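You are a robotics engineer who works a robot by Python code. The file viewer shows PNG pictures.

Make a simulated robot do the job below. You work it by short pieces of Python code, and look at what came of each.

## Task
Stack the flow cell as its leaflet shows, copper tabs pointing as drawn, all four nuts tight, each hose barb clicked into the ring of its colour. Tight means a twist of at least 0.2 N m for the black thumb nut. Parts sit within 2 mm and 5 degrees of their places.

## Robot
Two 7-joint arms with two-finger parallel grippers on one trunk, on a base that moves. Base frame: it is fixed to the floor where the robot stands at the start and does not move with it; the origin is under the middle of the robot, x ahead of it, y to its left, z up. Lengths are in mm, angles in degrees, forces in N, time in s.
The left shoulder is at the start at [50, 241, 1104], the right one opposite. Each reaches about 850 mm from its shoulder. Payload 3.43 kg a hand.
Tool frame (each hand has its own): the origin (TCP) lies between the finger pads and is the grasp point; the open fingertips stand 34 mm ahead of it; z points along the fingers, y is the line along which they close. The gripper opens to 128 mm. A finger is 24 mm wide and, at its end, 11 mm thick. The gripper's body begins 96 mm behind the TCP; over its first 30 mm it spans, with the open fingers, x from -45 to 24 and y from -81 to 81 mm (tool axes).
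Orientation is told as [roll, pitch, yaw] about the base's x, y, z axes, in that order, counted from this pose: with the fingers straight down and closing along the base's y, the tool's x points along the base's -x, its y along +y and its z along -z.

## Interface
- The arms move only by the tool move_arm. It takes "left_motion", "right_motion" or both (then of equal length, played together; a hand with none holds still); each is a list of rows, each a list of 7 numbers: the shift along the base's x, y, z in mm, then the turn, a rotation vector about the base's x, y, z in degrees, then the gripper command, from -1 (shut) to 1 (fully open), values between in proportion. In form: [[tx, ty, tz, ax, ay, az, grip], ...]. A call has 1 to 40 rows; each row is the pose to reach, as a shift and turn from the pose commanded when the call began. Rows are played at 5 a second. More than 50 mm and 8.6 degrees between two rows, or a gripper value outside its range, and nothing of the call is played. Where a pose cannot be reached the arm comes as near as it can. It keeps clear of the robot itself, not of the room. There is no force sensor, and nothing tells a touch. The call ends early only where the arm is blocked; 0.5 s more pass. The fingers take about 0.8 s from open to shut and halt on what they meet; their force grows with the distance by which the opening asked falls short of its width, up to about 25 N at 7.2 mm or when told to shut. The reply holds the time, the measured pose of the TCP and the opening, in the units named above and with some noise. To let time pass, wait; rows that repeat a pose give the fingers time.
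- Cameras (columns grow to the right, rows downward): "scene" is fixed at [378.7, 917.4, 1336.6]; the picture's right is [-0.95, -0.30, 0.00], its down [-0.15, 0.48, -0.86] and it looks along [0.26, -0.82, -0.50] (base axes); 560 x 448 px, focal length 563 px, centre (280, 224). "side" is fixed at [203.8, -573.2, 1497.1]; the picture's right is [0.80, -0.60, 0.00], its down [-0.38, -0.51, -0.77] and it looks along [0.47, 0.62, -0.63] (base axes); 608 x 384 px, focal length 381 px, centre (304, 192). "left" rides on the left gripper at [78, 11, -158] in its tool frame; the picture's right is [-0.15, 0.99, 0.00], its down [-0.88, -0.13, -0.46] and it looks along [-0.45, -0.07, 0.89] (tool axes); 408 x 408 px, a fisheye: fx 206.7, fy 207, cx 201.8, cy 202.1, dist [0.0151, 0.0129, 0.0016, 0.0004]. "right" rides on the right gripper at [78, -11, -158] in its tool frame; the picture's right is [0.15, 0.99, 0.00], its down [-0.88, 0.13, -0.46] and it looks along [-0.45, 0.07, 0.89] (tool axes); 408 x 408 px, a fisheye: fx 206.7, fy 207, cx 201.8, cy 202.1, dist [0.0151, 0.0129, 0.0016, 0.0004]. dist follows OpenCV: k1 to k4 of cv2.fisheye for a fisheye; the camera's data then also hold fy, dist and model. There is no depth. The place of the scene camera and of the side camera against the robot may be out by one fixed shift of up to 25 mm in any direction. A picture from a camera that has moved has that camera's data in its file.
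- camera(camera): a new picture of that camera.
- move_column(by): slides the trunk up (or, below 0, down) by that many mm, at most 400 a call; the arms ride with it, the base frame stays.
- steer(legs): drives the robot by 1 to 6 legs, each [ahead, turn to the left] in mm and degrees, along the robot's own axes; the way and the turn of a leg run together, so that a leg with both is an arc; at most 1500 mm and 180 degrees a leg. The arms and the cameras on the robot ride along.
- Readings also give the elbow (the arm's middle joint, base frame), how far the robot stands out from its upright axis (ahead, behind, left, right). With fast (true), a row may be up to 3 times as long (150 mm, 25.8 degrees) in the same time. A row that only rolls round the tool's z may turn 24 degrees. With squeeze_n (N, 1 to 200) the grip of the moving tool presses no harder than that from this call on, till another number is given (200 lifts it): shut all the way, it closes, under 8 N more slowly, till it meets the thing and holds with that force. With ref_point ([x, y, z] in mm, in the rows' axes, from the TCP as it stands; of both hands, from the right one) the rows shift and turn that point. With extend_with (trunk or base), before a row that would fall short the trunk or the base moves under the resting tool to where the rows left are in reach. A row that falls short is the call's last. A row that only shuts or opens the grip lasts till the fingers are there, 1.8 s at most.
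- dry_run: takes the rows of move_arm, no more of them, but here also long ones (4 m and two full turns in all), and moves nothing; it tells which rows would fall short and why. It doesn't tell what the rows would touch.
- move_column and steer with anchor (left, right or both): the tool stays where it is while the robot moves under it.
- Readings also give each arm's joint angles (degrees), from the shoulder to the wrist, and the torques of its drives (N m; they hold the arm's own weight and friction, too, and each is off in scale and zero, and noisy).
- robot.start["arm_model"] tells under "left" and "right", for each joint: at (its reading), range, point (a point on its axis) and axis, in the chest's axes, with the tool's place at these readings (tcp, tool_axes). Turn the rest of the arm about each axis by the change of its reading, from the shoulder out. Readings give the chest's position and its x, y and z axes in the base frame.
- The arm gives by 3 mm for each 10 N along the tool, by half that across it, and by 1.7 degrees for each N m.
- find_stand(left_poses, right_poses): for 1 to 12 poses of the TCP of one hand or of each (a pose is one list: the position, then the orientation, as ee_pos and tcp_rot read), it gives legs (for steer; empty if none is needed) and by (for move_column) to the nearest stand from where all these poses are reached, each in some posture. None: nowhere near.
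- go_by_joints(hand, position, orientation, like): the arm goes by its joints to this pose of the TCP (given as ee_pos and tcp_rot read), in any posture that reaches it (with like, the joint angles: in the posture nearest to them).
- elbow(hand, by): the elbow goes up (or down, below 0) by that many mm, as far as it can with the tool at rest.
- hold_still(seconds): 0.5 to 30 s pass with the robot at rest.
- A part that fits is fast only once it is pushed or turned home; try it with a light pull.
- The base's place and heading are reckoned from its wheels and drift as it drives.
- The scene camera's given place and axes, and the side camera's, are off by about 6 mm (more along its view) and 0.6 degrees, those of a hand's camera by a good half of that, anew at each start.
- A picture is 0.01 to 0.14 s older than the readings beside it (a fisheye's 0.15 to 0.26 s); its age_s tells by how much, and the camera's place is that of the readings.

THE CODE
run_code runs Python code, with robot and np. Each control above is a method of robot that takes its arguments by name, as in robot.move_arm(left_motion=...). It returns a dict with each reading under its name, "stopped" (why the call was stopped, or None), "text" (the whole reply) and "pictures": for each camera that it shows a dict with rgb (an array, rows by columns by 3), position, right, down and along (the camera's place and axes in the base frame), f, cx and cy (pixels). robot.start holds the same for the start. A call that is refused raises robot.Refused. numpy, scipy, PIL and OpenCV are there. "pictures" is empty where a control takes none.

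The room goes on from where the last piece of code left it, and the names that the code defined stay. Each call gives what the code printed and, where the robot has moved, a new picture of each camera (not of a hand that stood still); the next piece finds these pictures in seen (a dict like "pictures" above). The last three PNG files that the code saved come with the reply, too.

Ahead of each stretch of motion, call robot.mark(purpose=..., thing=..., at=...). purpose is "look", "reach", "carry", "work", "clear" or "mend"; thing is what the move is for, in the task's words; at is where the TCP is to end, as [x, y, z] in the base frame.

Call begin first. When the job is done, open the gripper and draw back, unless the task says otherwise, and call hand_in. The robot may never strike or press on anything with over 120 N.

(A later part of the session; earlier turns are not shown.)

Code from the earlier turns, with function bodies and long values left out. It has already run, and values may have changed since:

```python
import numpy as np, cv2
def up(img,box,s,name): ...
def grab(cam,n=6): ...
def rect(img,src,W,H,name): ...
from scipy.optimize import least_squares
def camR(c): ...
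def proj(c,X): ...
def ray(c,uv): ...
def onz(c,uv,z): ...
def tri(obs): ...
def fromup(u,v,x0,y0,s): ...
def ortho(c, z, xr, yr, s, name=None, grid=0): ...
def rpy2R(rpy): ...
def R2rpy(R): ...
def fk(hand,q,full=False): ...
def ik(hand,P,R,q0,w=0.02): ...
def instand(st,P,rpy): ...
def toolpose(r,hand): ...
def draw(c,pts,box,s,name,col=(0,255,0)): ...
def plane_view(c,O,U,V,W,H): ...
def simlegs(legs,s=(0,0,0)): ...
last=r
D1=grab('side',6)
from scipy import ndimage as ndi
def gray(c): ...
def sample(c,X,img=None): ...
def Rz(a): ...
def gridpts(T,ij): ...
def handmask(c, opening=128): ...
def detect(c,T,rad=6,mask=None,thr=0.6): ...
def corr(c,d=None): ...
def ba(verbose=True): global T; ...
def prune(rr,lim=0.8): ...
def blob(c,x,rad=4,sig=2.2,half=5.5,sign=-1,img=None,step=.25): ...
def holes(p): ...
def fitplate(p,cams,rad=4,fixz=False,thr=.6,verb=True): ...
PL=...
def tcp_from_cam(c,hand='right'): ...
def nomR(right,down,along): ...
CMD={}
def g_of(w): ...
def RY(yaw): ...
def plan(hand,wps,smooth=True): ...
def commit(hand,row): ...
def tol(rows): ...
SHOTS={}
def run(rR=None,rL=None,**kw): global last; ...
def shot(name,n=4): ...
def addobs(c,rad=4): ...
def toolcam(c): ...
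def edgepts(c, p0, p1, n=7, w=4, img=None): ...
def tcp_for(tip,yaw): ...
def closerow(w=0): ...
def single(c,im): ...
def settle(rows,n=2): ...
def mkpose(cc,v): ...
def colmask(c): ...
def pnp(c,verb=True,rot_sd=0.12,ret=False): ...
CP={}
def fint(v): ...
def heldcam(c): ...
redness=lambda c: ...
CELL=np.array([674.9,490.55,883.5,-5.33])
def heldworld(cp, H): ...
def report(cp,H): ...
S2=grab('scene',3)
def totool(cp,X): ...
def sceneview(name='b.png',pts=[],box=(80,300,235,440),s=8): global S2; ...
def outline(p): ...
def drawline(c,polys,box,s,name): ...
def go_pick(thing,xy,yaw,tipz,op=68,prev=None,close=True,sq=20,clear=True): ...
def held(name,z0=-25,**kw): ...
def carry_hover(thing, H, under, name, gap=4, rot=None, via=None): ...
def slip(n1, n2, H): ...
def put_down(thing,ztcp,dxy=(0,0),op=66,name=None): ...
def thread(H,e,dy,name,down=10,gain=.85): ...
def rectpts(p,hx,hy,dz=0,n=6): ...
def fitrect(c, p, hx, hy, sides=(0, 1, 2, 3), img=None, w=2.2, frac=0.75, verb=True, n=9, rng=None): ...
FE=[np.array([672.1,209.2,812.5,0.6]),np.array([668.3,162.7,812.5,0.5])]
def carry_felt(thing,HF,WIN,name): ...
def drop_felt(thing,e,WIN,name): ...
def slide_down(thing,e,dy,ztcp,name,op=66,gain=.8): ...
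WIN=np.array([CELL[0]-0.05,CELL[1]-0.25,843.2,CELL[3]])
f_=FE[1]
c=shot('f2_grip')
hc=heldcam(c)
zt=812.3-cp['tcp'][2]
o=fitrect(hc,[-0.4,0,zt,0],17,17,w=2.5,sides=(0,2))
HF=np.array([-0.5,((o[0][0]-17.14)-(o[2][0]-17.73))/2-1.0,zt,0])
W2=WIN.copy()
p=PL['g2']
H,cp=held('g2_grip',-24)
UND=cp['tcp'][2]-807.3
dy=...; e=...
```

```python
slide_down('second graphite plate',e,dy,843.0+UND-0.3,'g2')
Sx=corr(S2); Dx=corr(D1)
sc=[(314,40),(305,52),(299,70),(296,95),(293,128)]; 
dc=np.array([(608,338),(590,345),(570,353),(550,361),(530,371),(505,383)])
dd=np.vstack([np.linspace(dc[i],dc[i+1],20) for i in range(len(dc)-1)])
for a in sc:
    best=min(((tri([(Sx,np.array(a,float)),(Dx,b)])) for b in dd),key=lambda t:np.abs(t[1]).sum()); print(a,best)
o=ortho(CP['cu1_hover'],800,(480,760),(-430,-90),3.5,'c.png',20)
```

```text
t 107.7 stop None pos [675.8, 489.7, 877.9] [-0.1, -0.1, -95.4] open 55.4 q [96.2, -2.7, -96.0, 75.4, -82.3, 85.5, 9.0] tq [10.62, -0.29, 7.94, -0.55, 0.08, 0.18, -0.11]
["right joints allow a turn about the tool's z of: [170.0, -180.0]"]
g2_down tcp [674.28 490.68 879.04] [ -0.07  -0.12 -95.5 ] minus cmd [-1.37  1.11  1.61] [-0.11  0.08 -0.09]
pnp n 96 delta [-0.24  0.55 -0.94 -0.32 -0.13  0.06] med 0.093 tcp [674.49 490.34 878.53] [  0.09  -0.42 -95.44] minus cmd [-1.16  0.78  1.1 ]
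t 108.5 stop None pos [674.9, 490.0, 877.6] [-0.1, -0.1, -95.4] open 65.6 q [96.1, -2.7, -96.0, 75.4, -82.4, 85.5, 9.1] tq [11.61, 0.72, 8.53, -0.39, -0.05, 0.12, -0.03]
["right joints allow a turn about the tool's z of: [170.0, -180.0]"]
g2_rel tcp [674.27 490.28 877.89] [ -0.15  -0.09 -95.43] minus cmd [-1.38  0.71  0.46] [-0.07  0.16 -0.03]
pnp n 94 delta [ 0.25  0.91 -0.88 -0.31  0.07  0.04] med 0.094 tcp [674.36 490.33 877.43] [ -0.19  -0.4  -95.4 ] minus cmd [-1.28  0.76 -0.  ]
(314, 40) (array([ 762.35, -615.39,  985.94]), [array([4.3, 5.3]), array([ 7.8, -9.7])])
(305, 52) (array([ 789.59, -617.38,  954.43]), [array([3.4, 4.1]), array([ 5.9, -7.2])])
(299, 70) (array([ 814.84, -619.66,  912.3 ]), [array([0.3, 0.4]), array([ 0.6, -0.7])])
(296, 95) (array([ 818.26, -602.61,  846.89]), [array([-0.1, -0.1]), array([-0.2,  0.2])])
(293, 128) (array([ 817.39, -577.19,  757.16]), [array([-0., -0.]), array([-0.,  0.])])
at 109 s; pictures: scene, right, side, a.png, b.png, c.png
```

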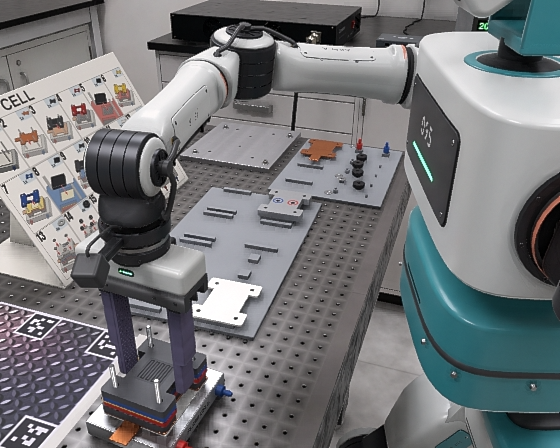

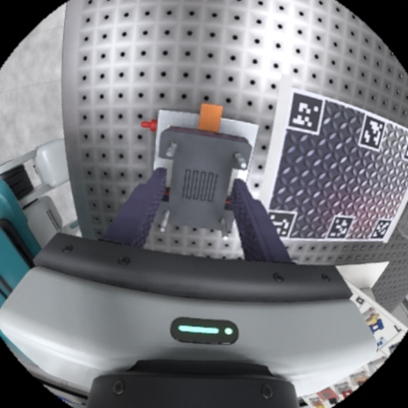

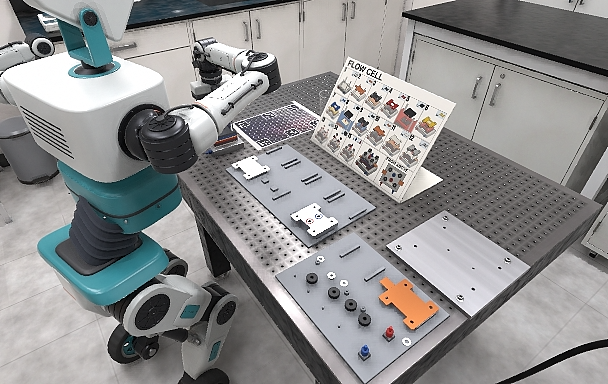

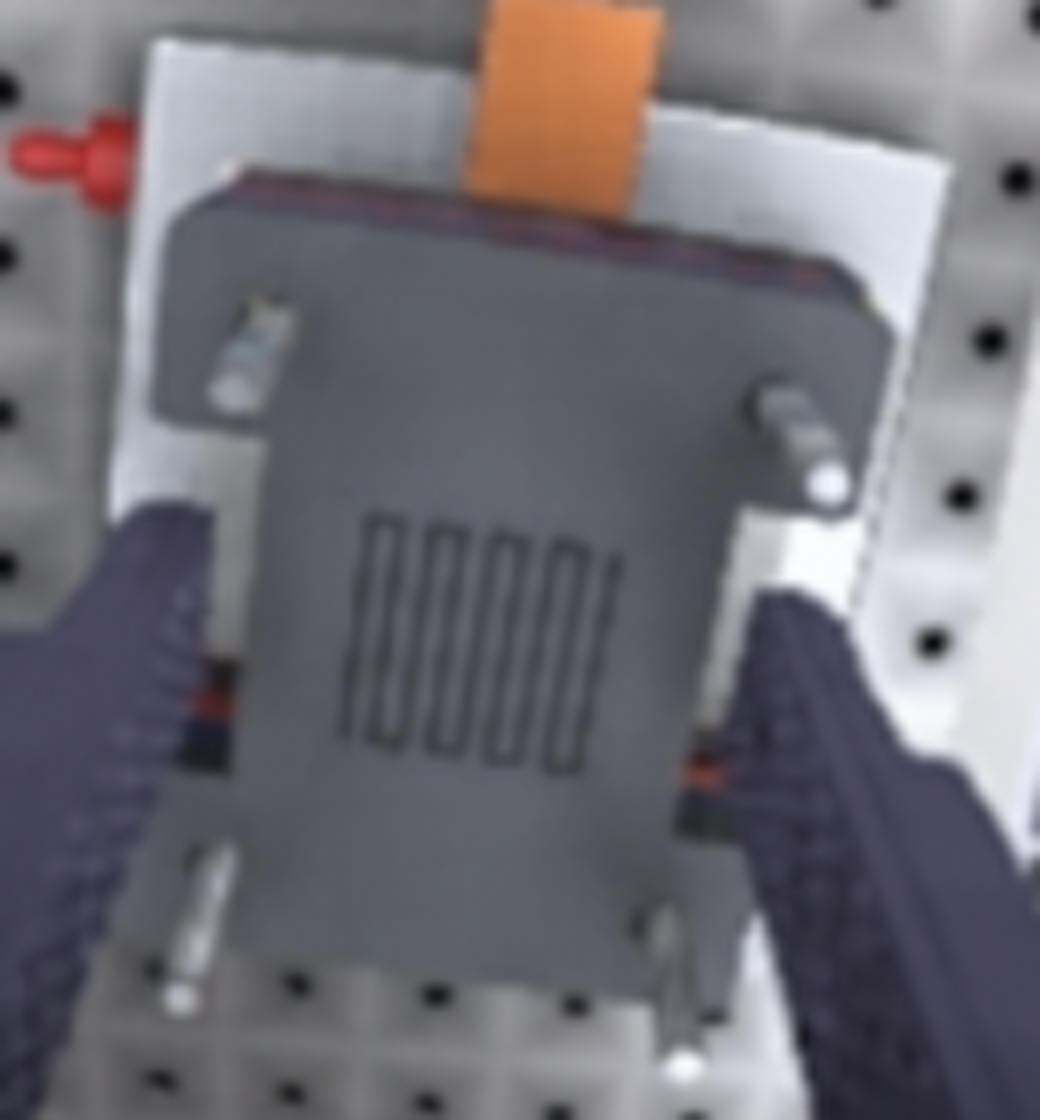

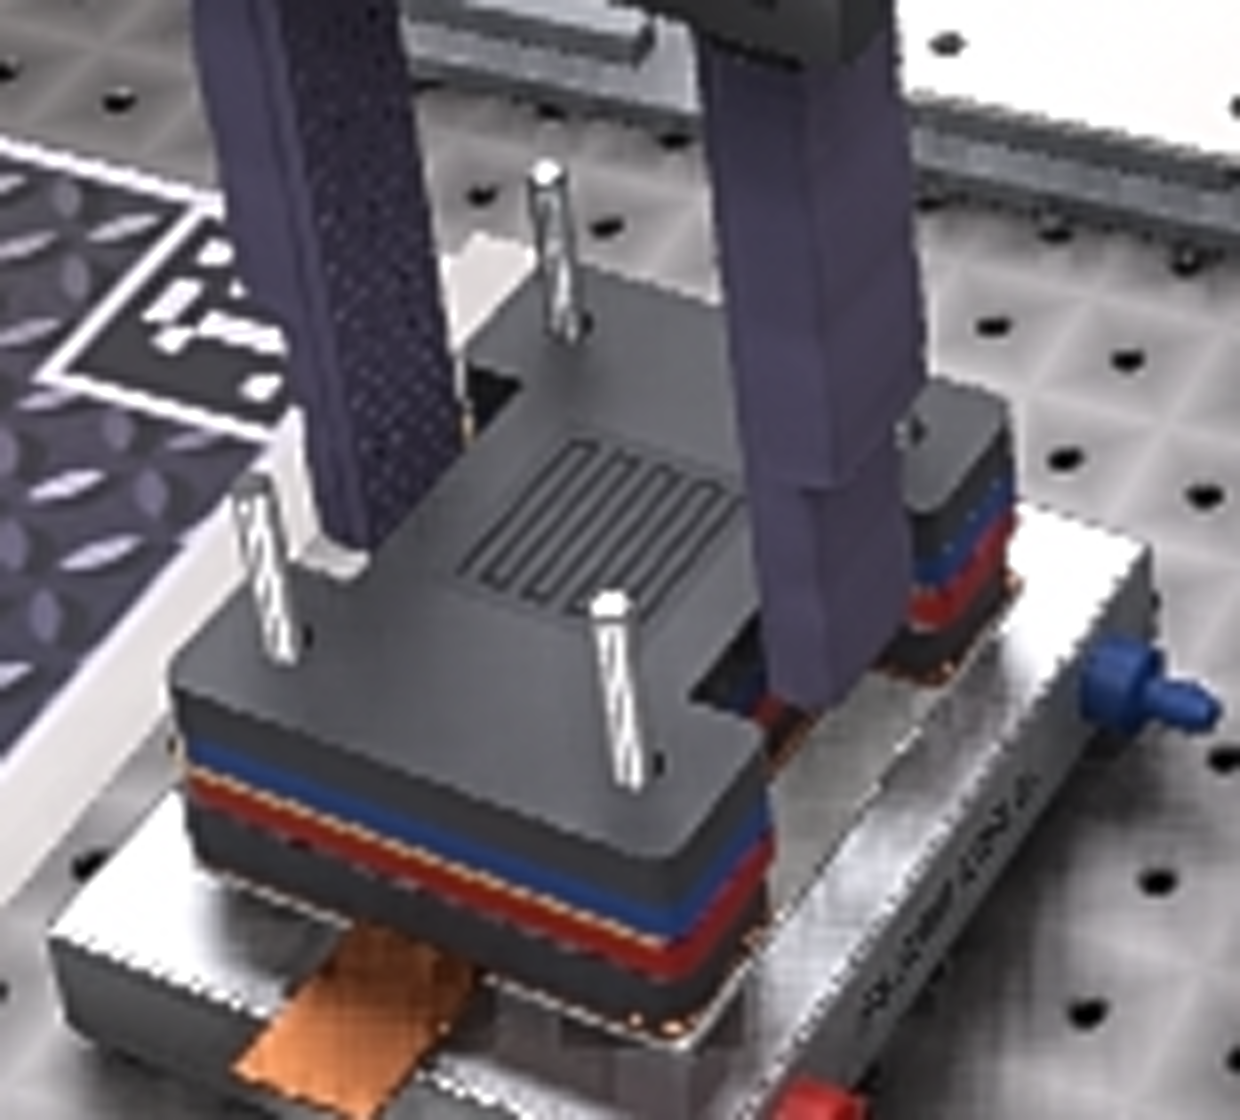

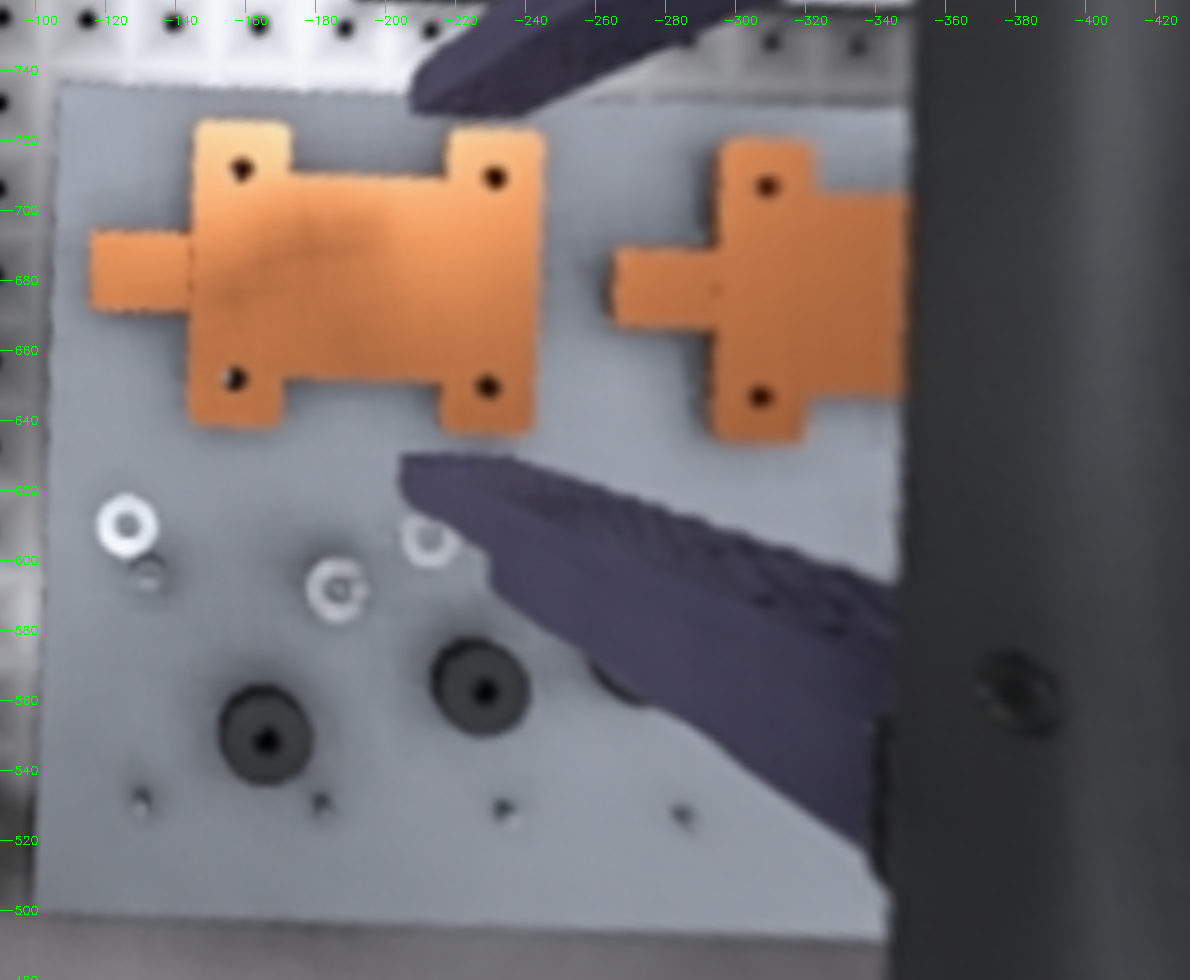

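```python
p=PL['cu2']; yaw=90+p[3]
P=CMD['right'][0]; y0=R2rpy(CMD['right'][1])[2]; dyaw=(yaw-360)-y0; print(R2rpy(CMD['right'][1]),dyaw)
tg=tcp_for([p[0],p[1],840],yaw)
up_=np.r_[P[:2],930]
rows=plan('right',[(up_,None,None,130),(up_+[0,-60,5],np.array([0,0,dyaw*.08]),None,220),(tg+[0,10,30],np.array([0,0,dyaw]),68,240),(tg,None,None,80)])
rows=settle(rows,1); print(len(rows))
d=robot.dry_run(right_motion=tol(rows)); print(d['text'])
if d['text'].startswith('every row'):
    robot.mark(purpose='reach',thing='second copper plate',at=tg.tolist())
    r=run(rows)
    c=shot('cu2_hover'); cp=pnp(c); CP['cu2_hover']=cp
    print(fitplate(p,[corr(c)],rad=5), fitplate(p,[cp],rad=5))
    up(c['rgb'],(60,40,360,270),4.5,'a.png')
```

```text
[  0.     0.   -95.41] -176.36989306307115
30
every row is in reach
t 114.6 stop None pos [675.5, -338.9, 873.2] [-0.1, 0.0, 88.3] open 67.5 q [104.5, 109.8, -96.7, 78.0, -96.1, 95.5, 76.0] tq [0.46, -5.91, 8.82, 1.47, -0.08, 0.12, -0.02]
["right joints allow a turn about the tool's z of: [90.0, -240.0]"]
cu2_hover tcp [ 675.39 -336.92  874.01] [-0.24 -0.04 88.36] minus cmd [-0.69  0.93  1.01] [ 0.03 -0.24  0.13]
Traceback (most recent call last):
  File "code54", line 12, in <module>
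    c=shot('cu2_hover'); cp=pnp(c); CP['cu2_hover']=cp
                            ~~~^^^
  File "code27", line 10, in pnp
    d=detect(mkpose(cc,v),T,rad=rad,mask=m,thr=.72); X=gridpts(T,d[:,:2])
                                                                 ~^^^^^^
IndexError: too many indices for array: array is 1-dimensional, but 2 were indexed
at 115 s; pictures: scene, right, side
```

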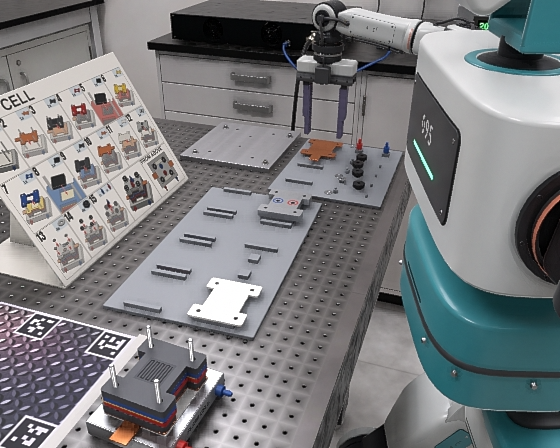

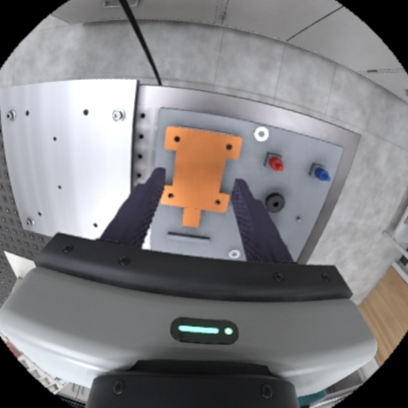

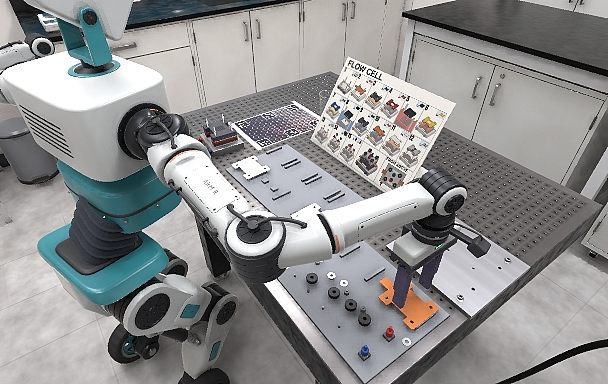

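```python
c=SHOTS['cu2_hover']
Hh=fitplate([0,0,-64,0],[heldcam(c)],rad=5)
print(fitplate(p,[corr(c)],rad=5))
drawline(heldcam(c),[outline(Hh)],(130,100,350,240),7,'a.png')
up(c['rgb'],(240,115,345,225),12,'b.png')
```

```text
[ -1.77  -0.8  -68.42  -0.21] 4 rms 0.17
[ 677.47 -336.14  805.59   -1.81] 4 rms 0.17
[ 677.47 -336.14  805.59   -1.81]
at 115 s; pictures: a.png, b.png
```

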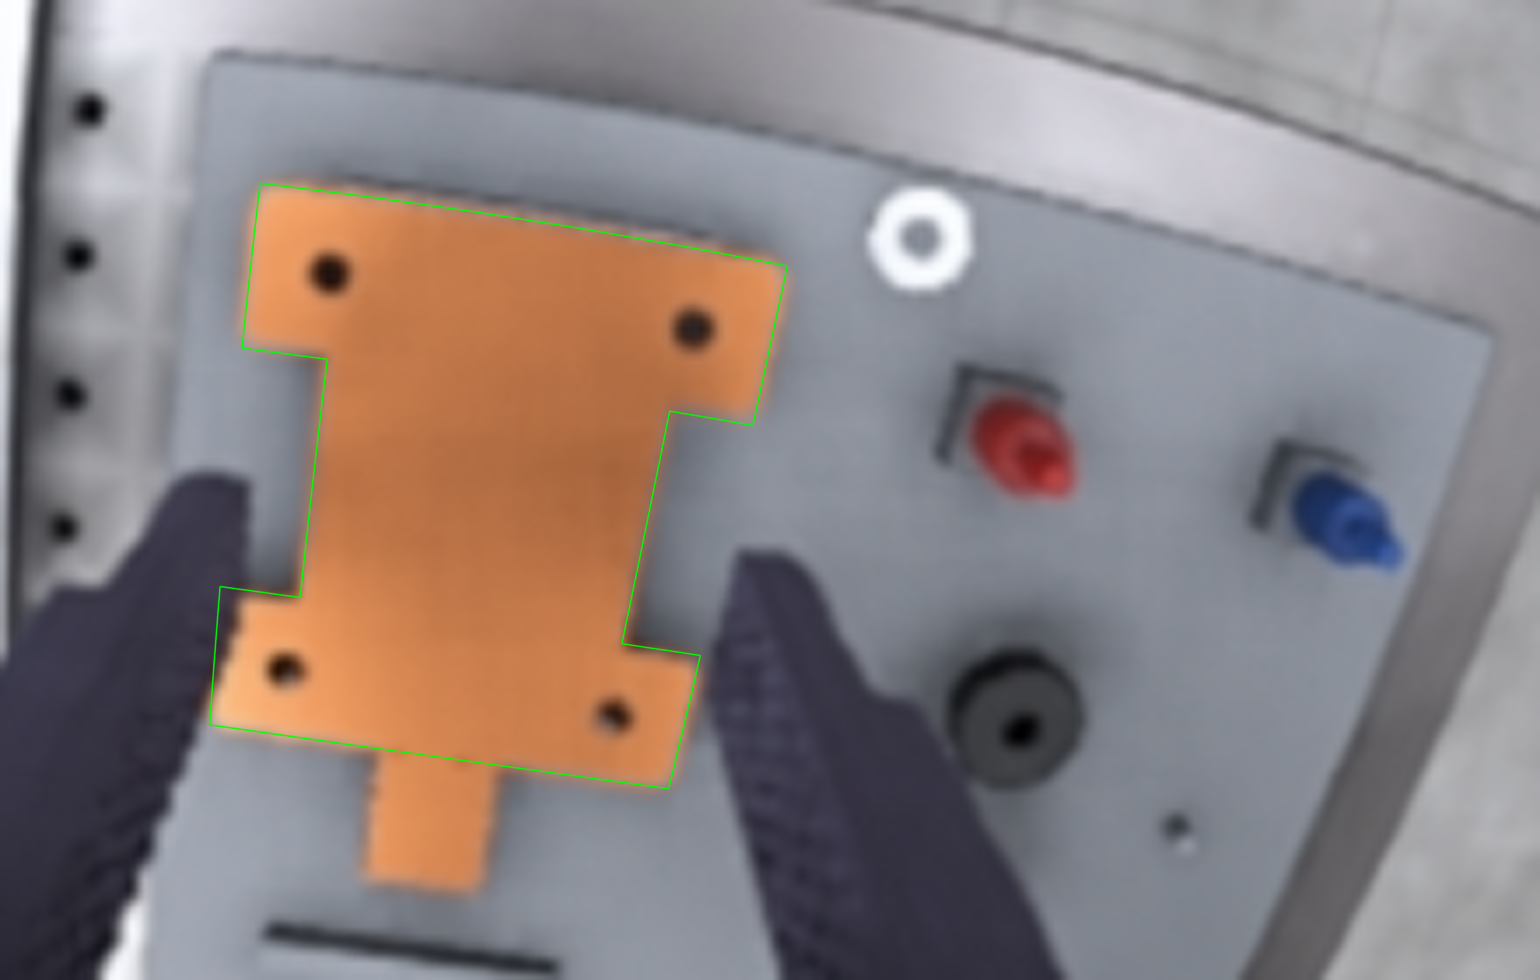

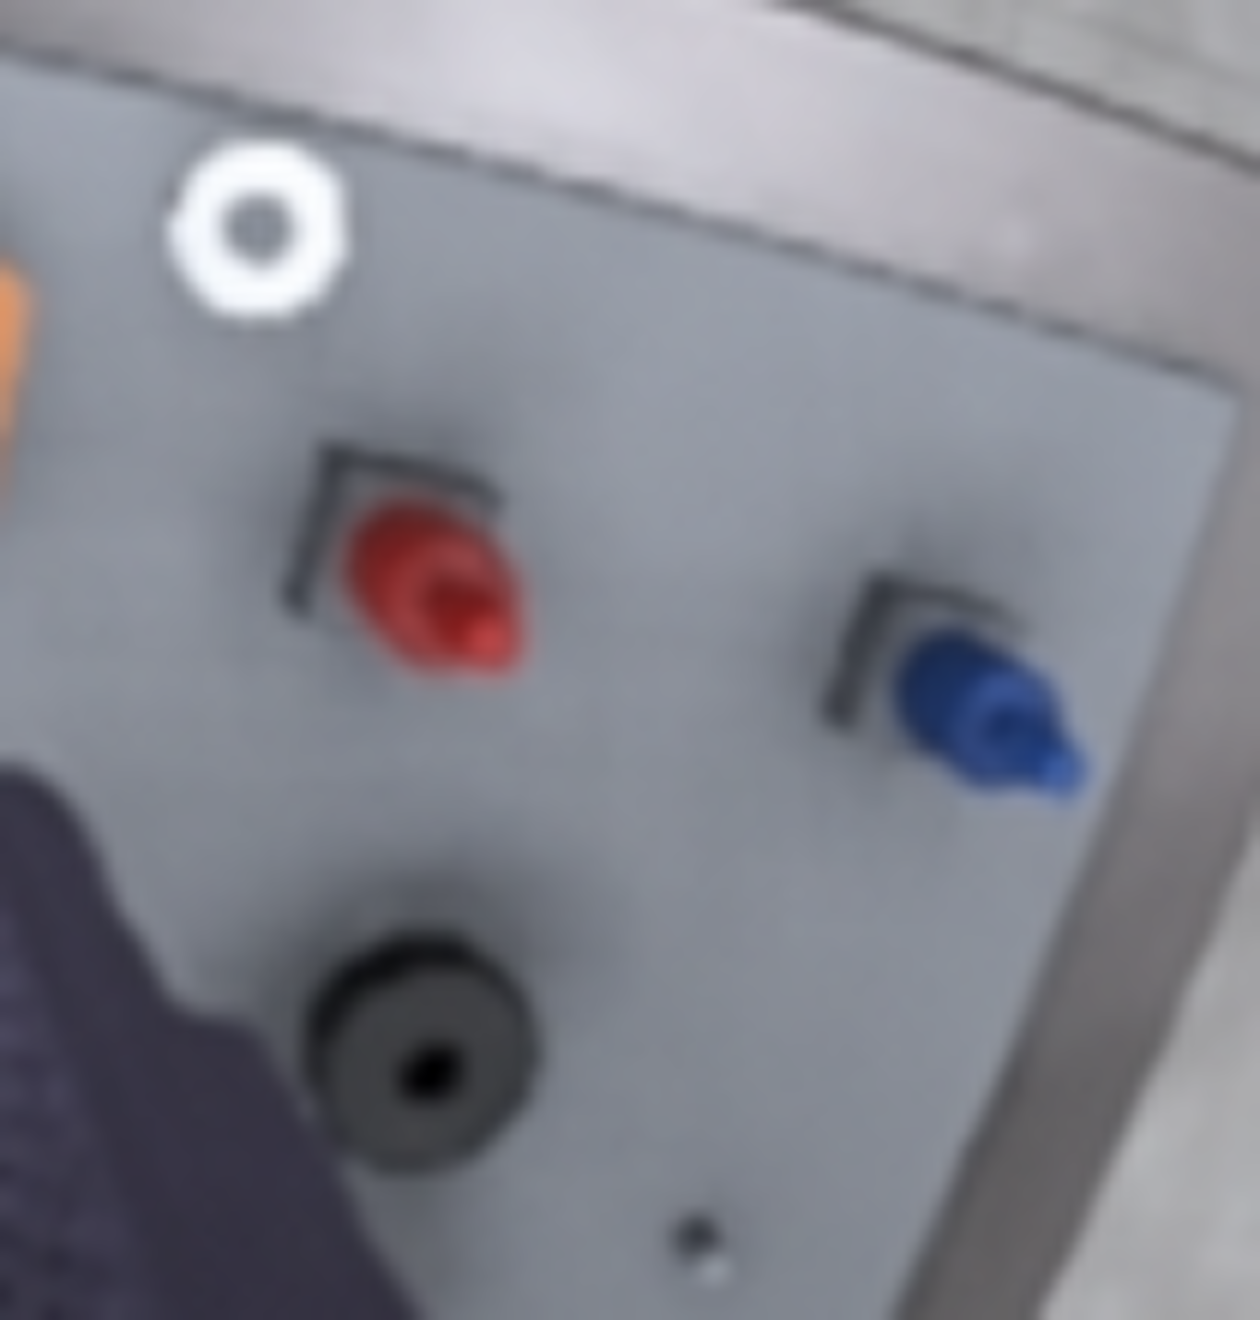

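```python
P=CMD['right'][0]; tg=np.array([P[0]+1.3,P[1]-0.3,839.0])
robot.mark(purpose='reach',thing='second copper plate',at=tg.tolist())
rows=plan('right',[(tg+[0,0,10],None,None,90),(tg,None,None,35)])
rows=np.vstack([rows,np.r_[rows[-1,:6],-1]])
r=run(rows,squeeze_n=20)
c=shot('cu2_grip'); hc=heldcam(c)
H=fitplate([0,0,-29,0],[hc])
hr=dict(hc); hr['g']=redness(c); H2=fitplate([0,0,-29,0],[hr])
fitrect(hc,H,42,48,img=redness(c),w=3,rng={1:(-44,-25),3:(25,44),0:(-35,35),2:(14,25)})
drawline(hc,[outline(H)],(140,105,270,260),8,'a.png');
```

```text
t 117.1 stop None pos [677.6, -338.8, 838.3] [-0.2, 0.0, 88.4] open 55.8 q [103.0, 109.6, -102.4, 77.4, -94.2, 88.7, 76.0] tq [0.93, -5.47, 8.47, 0.67, -0.01, 0.22, -0.05]
["right joints allow a turn about the tool's z of: [90.0, -240.0]"]
cu2_grip tcp [ 676.81 -336.78  838.39] [-0.21 -0.02 88.43] minus cmd [-0.57  1.37 -0.61] [ 0.01 -0.21  0.21]
[ -0.37  -3.39 -30.92  -0.03] 4 rms 0.09
[ -0.31  -3.22 -30.05  -0.08] 4 rms 0.21
{0: (np.float64(48.42), np.float64(-0.16)), 1: (np.float64(42.19), np.float64(-0.64)), 2: (np.float64(47.99), np.float64(1.48)), 3: (np.float64(42.65), np.float64(-0.38))}
at 117 s; pictures: scene, right, side, a.png
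```

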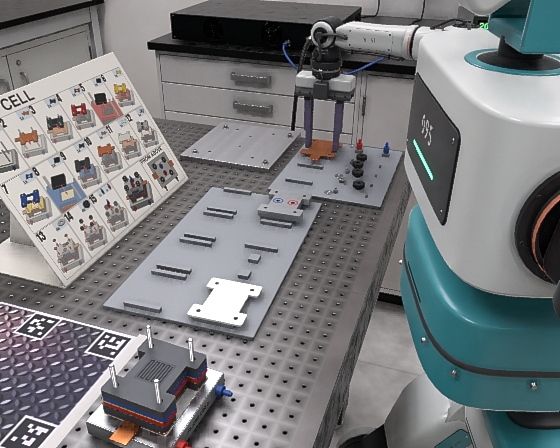

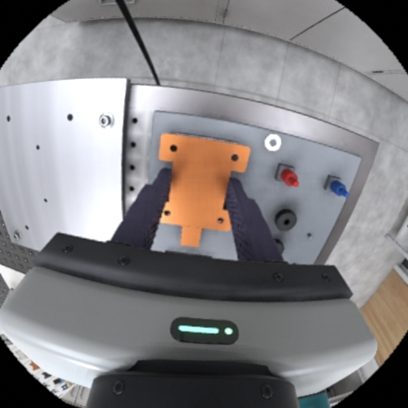

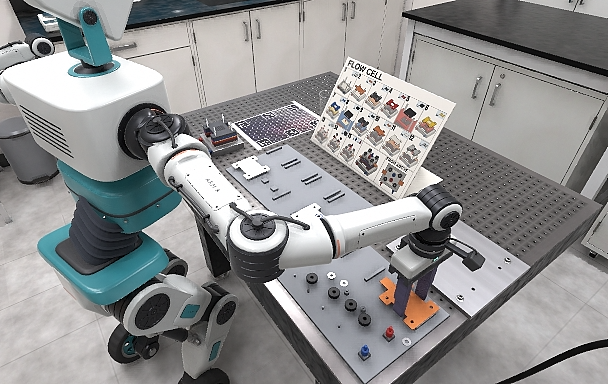

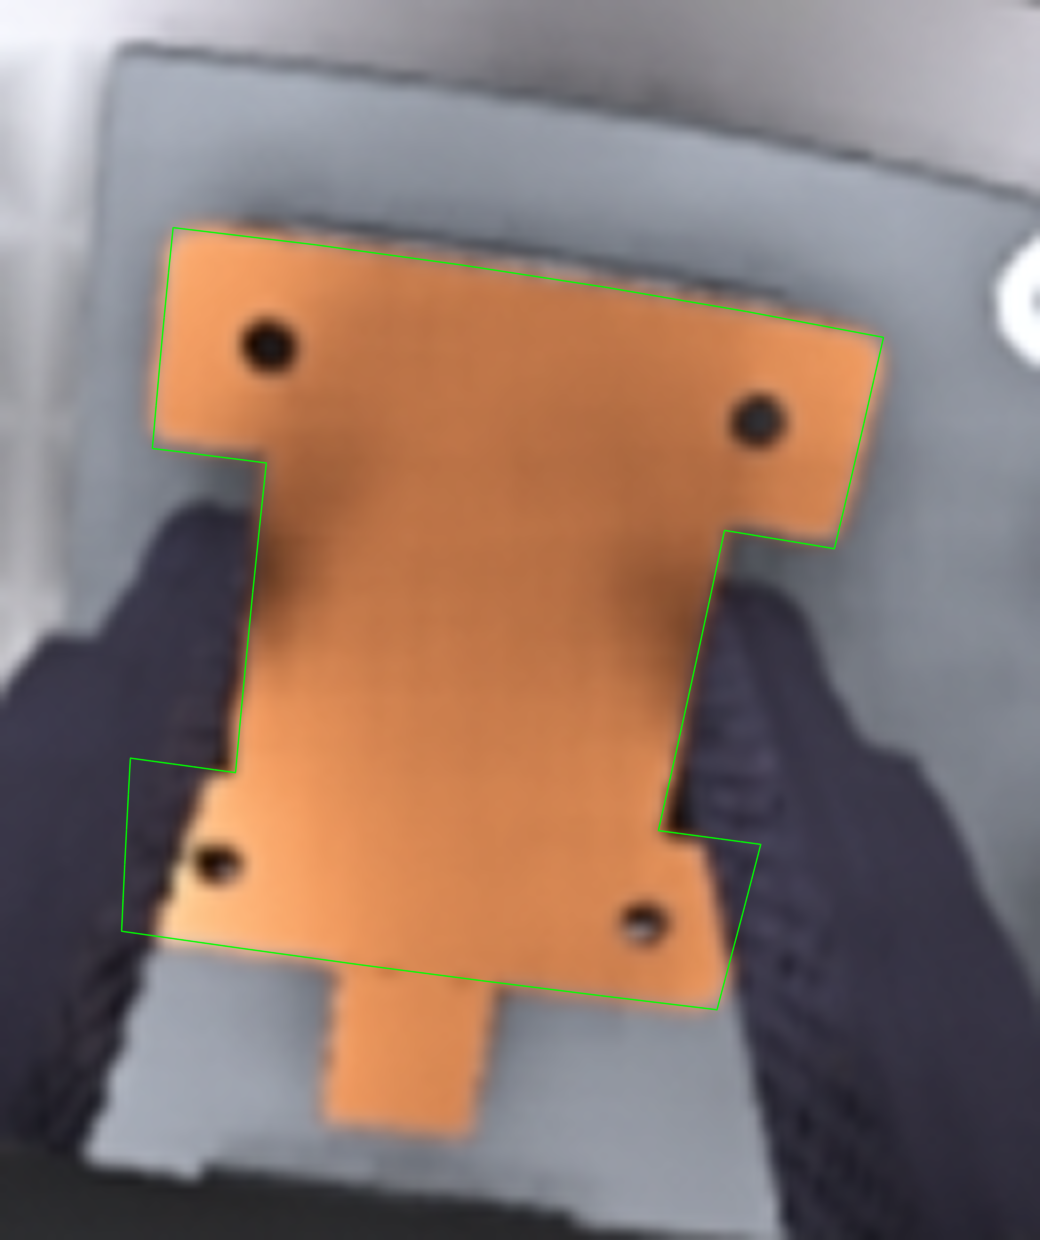

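```python
def ringfit(c,x,ro=8.5,ri=3.2,img=None,w=2.0,angs=None,verb=False):
    x=np.array(x,float); s=np.arange(-w,w+.01,.05)
    angs=np.radians(np.arange(0,360,15) if angs is None else np.asarray(angs))
    for it in range(3):
        pts=[]
        for a in angs:
            n=np.array([np.cos(a),np.sin(a),0]); uv=proj(c,x+(ro+s)[:,None]*n)
            pr=ndi.map_coordinates(gray(c) if img is None else img,[uv[:,1],uv[:,0]],order=3); dp=np.abs(np.gradient(pr)); j=dp.argmax()
            m=np.clip(dp-.5*dp[j],0,None)*(np.abs(s-s[j])<1.3); pts.append(x+(ro+m@s/m.sum())*n)
        pts=np.array(pts); f=least_squares(lambda v:np.hypot(pts[:,0]-v[0],pts[:,1]-v[1])-v[2],[x[0],x[1],ro],loss='soft_l1',f_scale=.1)
        x[:2]=f.x[:2]; ro=f.x[2]
    if verb: print('ring',x,round(ro,2),'med',np.median(np.abs(f.fun)).round(2))
    return x,ro
ha,hb_=heldcam(SHOTS['cu2_hover']),heldcam(SHOTS['cu2_grip'])
for nm,h,uv,z in (('hover',ha,(261,134),-72.5),('grip',hb_,(273,142),-38)):
    x=onz(h,uv,z)[0]; ringfit(h,x,w=3,verb=True)
for z in (-64,-66): 
    print(z,fitplate([-1.7,0,z,-.2],[ha],fixz=True,verb=False)); fitrect(ha,[-1.7,0,z,-.2],42,48,img=redness(SHOTS['cu2_hover']),w=3,rng={1:(-44,-25),3:(25,44),0:(-35,35),2:(14,35)})
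for z in (-29,-30): fitrect(hb_,[-.35,-3,z,0],42,48,img=redness(SHOTS['cu2_grip']),w=3,rng={1:(-44,-25),3:(25,44),0:(-35,35),2:(14,25)})
up(seen['side']['rgb'],(365,255,455,345),10,'a.png')
```

```text
ring [ 62.46  55.45 -72.5 ] 8.58 med 0.11
ring [ 65.48  52.63 -38.  ] 8.75 med 0.1
-64 [ -1.71   0.22 -64.    -0.24]
{0: (np.float64(47.96), np.float64(-0.07)), 1: (np.float64(41.39), np.float64(0.0)), 2: (np.float64(46.94), np.float64(-0.44)), 3: (np.float64(41.31), np.float64(0.79))}
-66 [ -1.77  -0.2  -66.    -0.15]
{0: (np.float64(47.71), np.float64(-0.08)), 1: (np.float64(41.92), np.float64(0.15)), 2: (np.float64(48.05), np.float64(-0.48)), 3: (np.float64(41.73), np.float64(0.6))}
{0: (np.float64(48.33), np.float64(-0.21)), 1: (np.float64(41.64), np.float64(-0.69)), 2: (np.float64(47.1), np.float64(1.46)), 3: (np.float64(42.29), np.float64(-0.35))}
{0: (np.float64(48.17), np.float64(-0.2)), 1: (np.float64(42.0), np.float64(-0.55)), 2: (np.float64(47.79), np.float64(1.36)), 3: (np.float64(42.53), np.float64(-0.45))}
at 117 s; pictures: a.png
```

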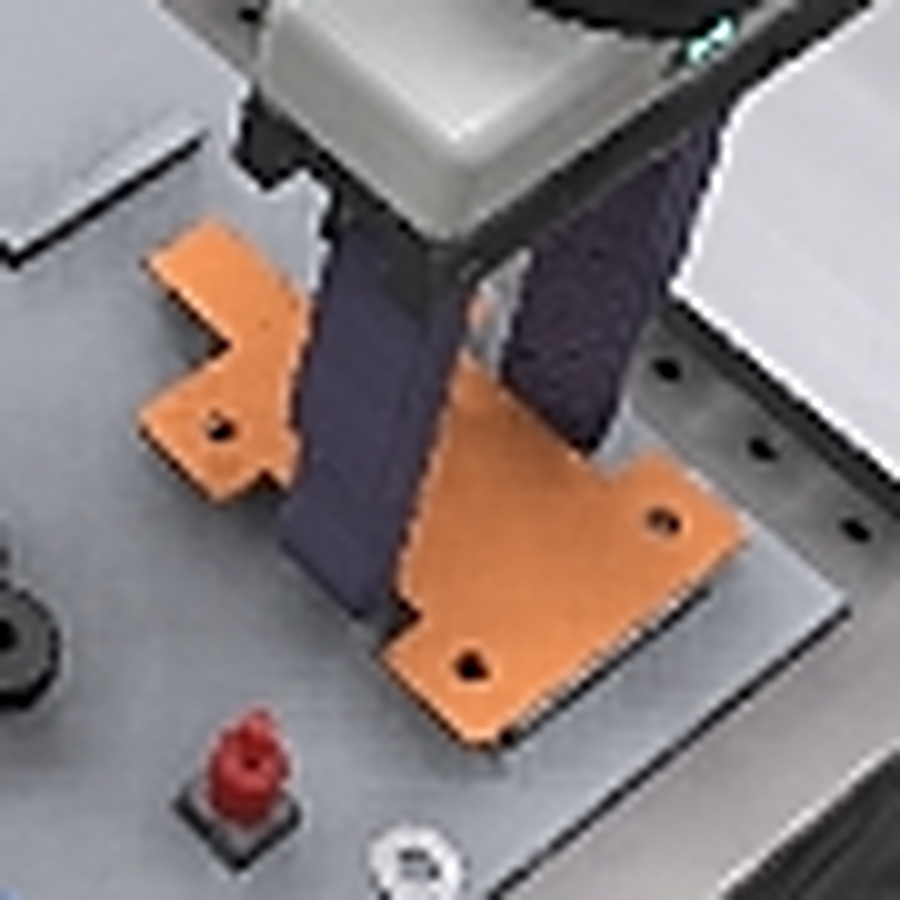

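```python
H=np.array([-0.35,-3.15,-30.0,-0.05]); UND=31.0
OFFC=np.array([-0.5,0.3,-0.6])
y0=R2rpy(CMD['right'][1])[2]; dyaw=(-90+CELL[3]-H[3])-(y0-360); print(y0,dyaw)
e,dy=carry_hover('second copper plate',H,UND,'cu2_over',rot=np.array([0,0,dyaw]))
```

```text
88.22340117277714 176.49659882722287
t 124.2 stop None pos [674.0, 494.6, 918.0] [-0.1, 0.1, -95.2] open 55.8 q [98.0, -3.3, -90.6, 73.8, -82.0, 91.0, 8.3] tq [12.04, 1.13, 9.09, -0.66, -0.01, 0.15, -0.05]
["right joints allow a turn about the tool's z of: [170.0, -180.0]"]
cu2_over tcp [673.59 494.15 918.02] [ -0.14   0.04 -95.02] minus cmd [-2.45  0.8  -1.08] [0.05 0.14 0.26]
pnp n 113 delta [ 0.13  0.58  0.68 -0.2   0.04  0.01] med 0.073 tcp [673.61 494.18 918.96] [ -0.17  -0.16 -95.01] minus cmd [-2.43  0.82 -0.14]
plate minus rods [-2.01  0.44  5.47] yaw 0.27 z each [5.46 5.29 5.49 5.66]
at 124 s; pictures: scene, right, side, a.png, b.png
```

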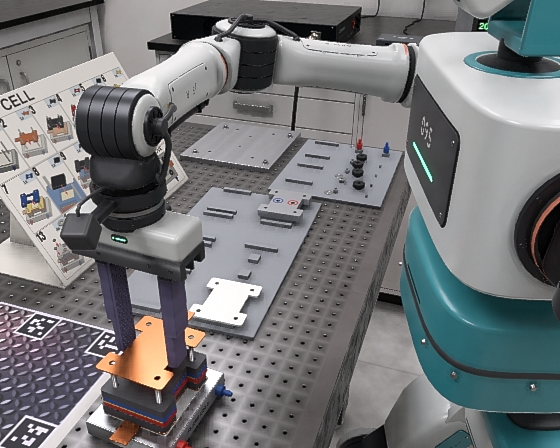

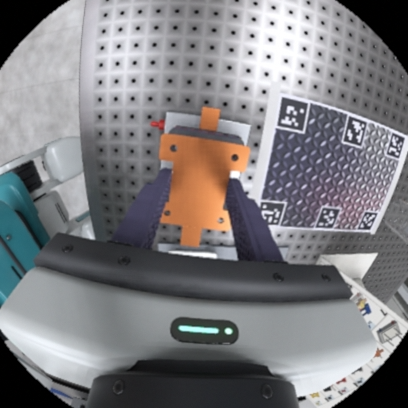

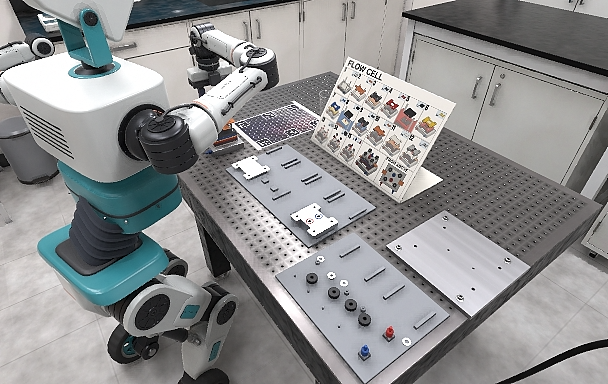

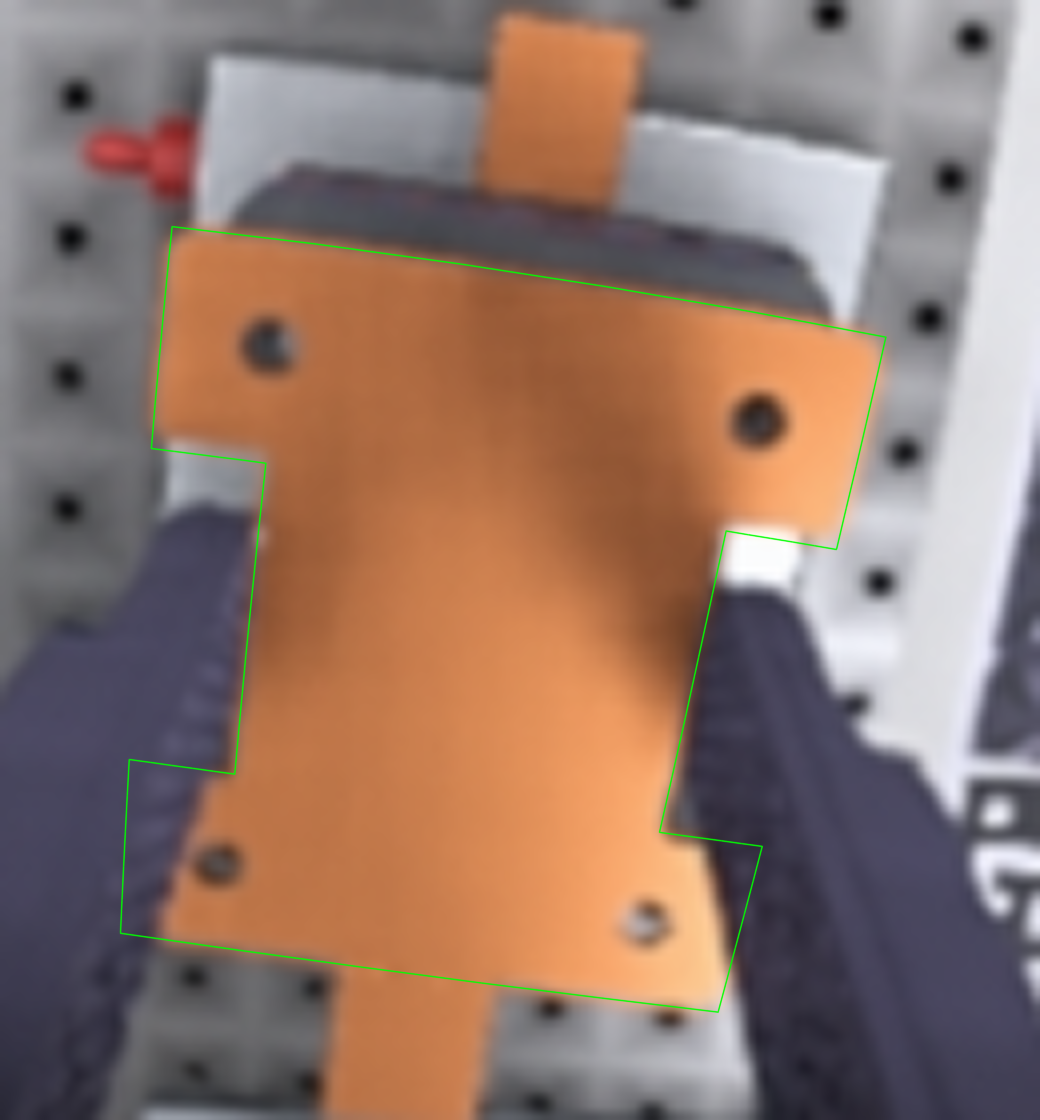

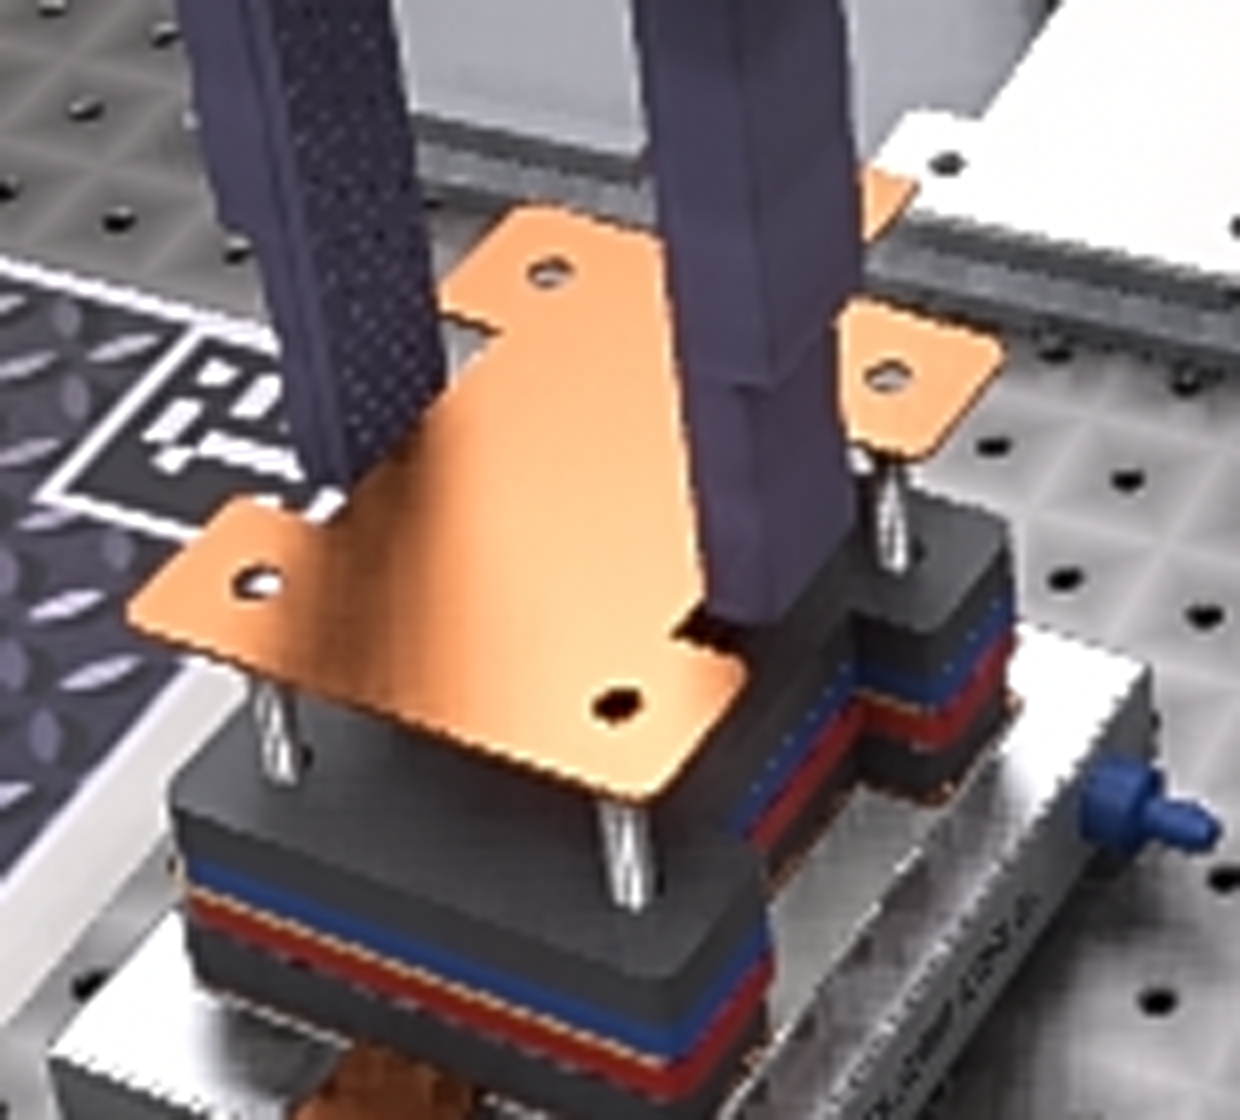

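```python
e2,dy2,cp=thread(H,e,dy,'cu2_on',down=9,gain=.8)
```

```text
t 125.5 stop None pos [677.0, 493.0, 909.6] [-0.1, 0.1, -95.5] open 55.8 q [97.1, -3.2, -91.3, 73.8, -82.7, 90.1, 8.6] tq [11.96, 0.89, 9.07, -0.7, -0.03, 0.08, -0.08]
["right joints allow a turn about the tool's z of: [170.0, -180.0]"]
cu2_on tcp [675.92 494.67 908.9 ] [ -0.11   0.21 -95.54] minus cmd [-1.73  1.67 -1.2 ] [ 0.22  0.09 -0.06]
pnp n 111 delta [ 0.31  0.16  1.64 -0.36  0.06  0.03] med 0.09 tcp [676.11 493.81 911.02] [ -0.13  -0.16 -95.5 ] minus cmd [-1.54  0.81  0.92]
plate minus rods [ 0.48  0.08 -2.47] yaw -0.22 z each [-2.5  -2.63 -2.43 -2.3 ]
at 126 s; pictures: scene, right, side, a.png, b.png
```

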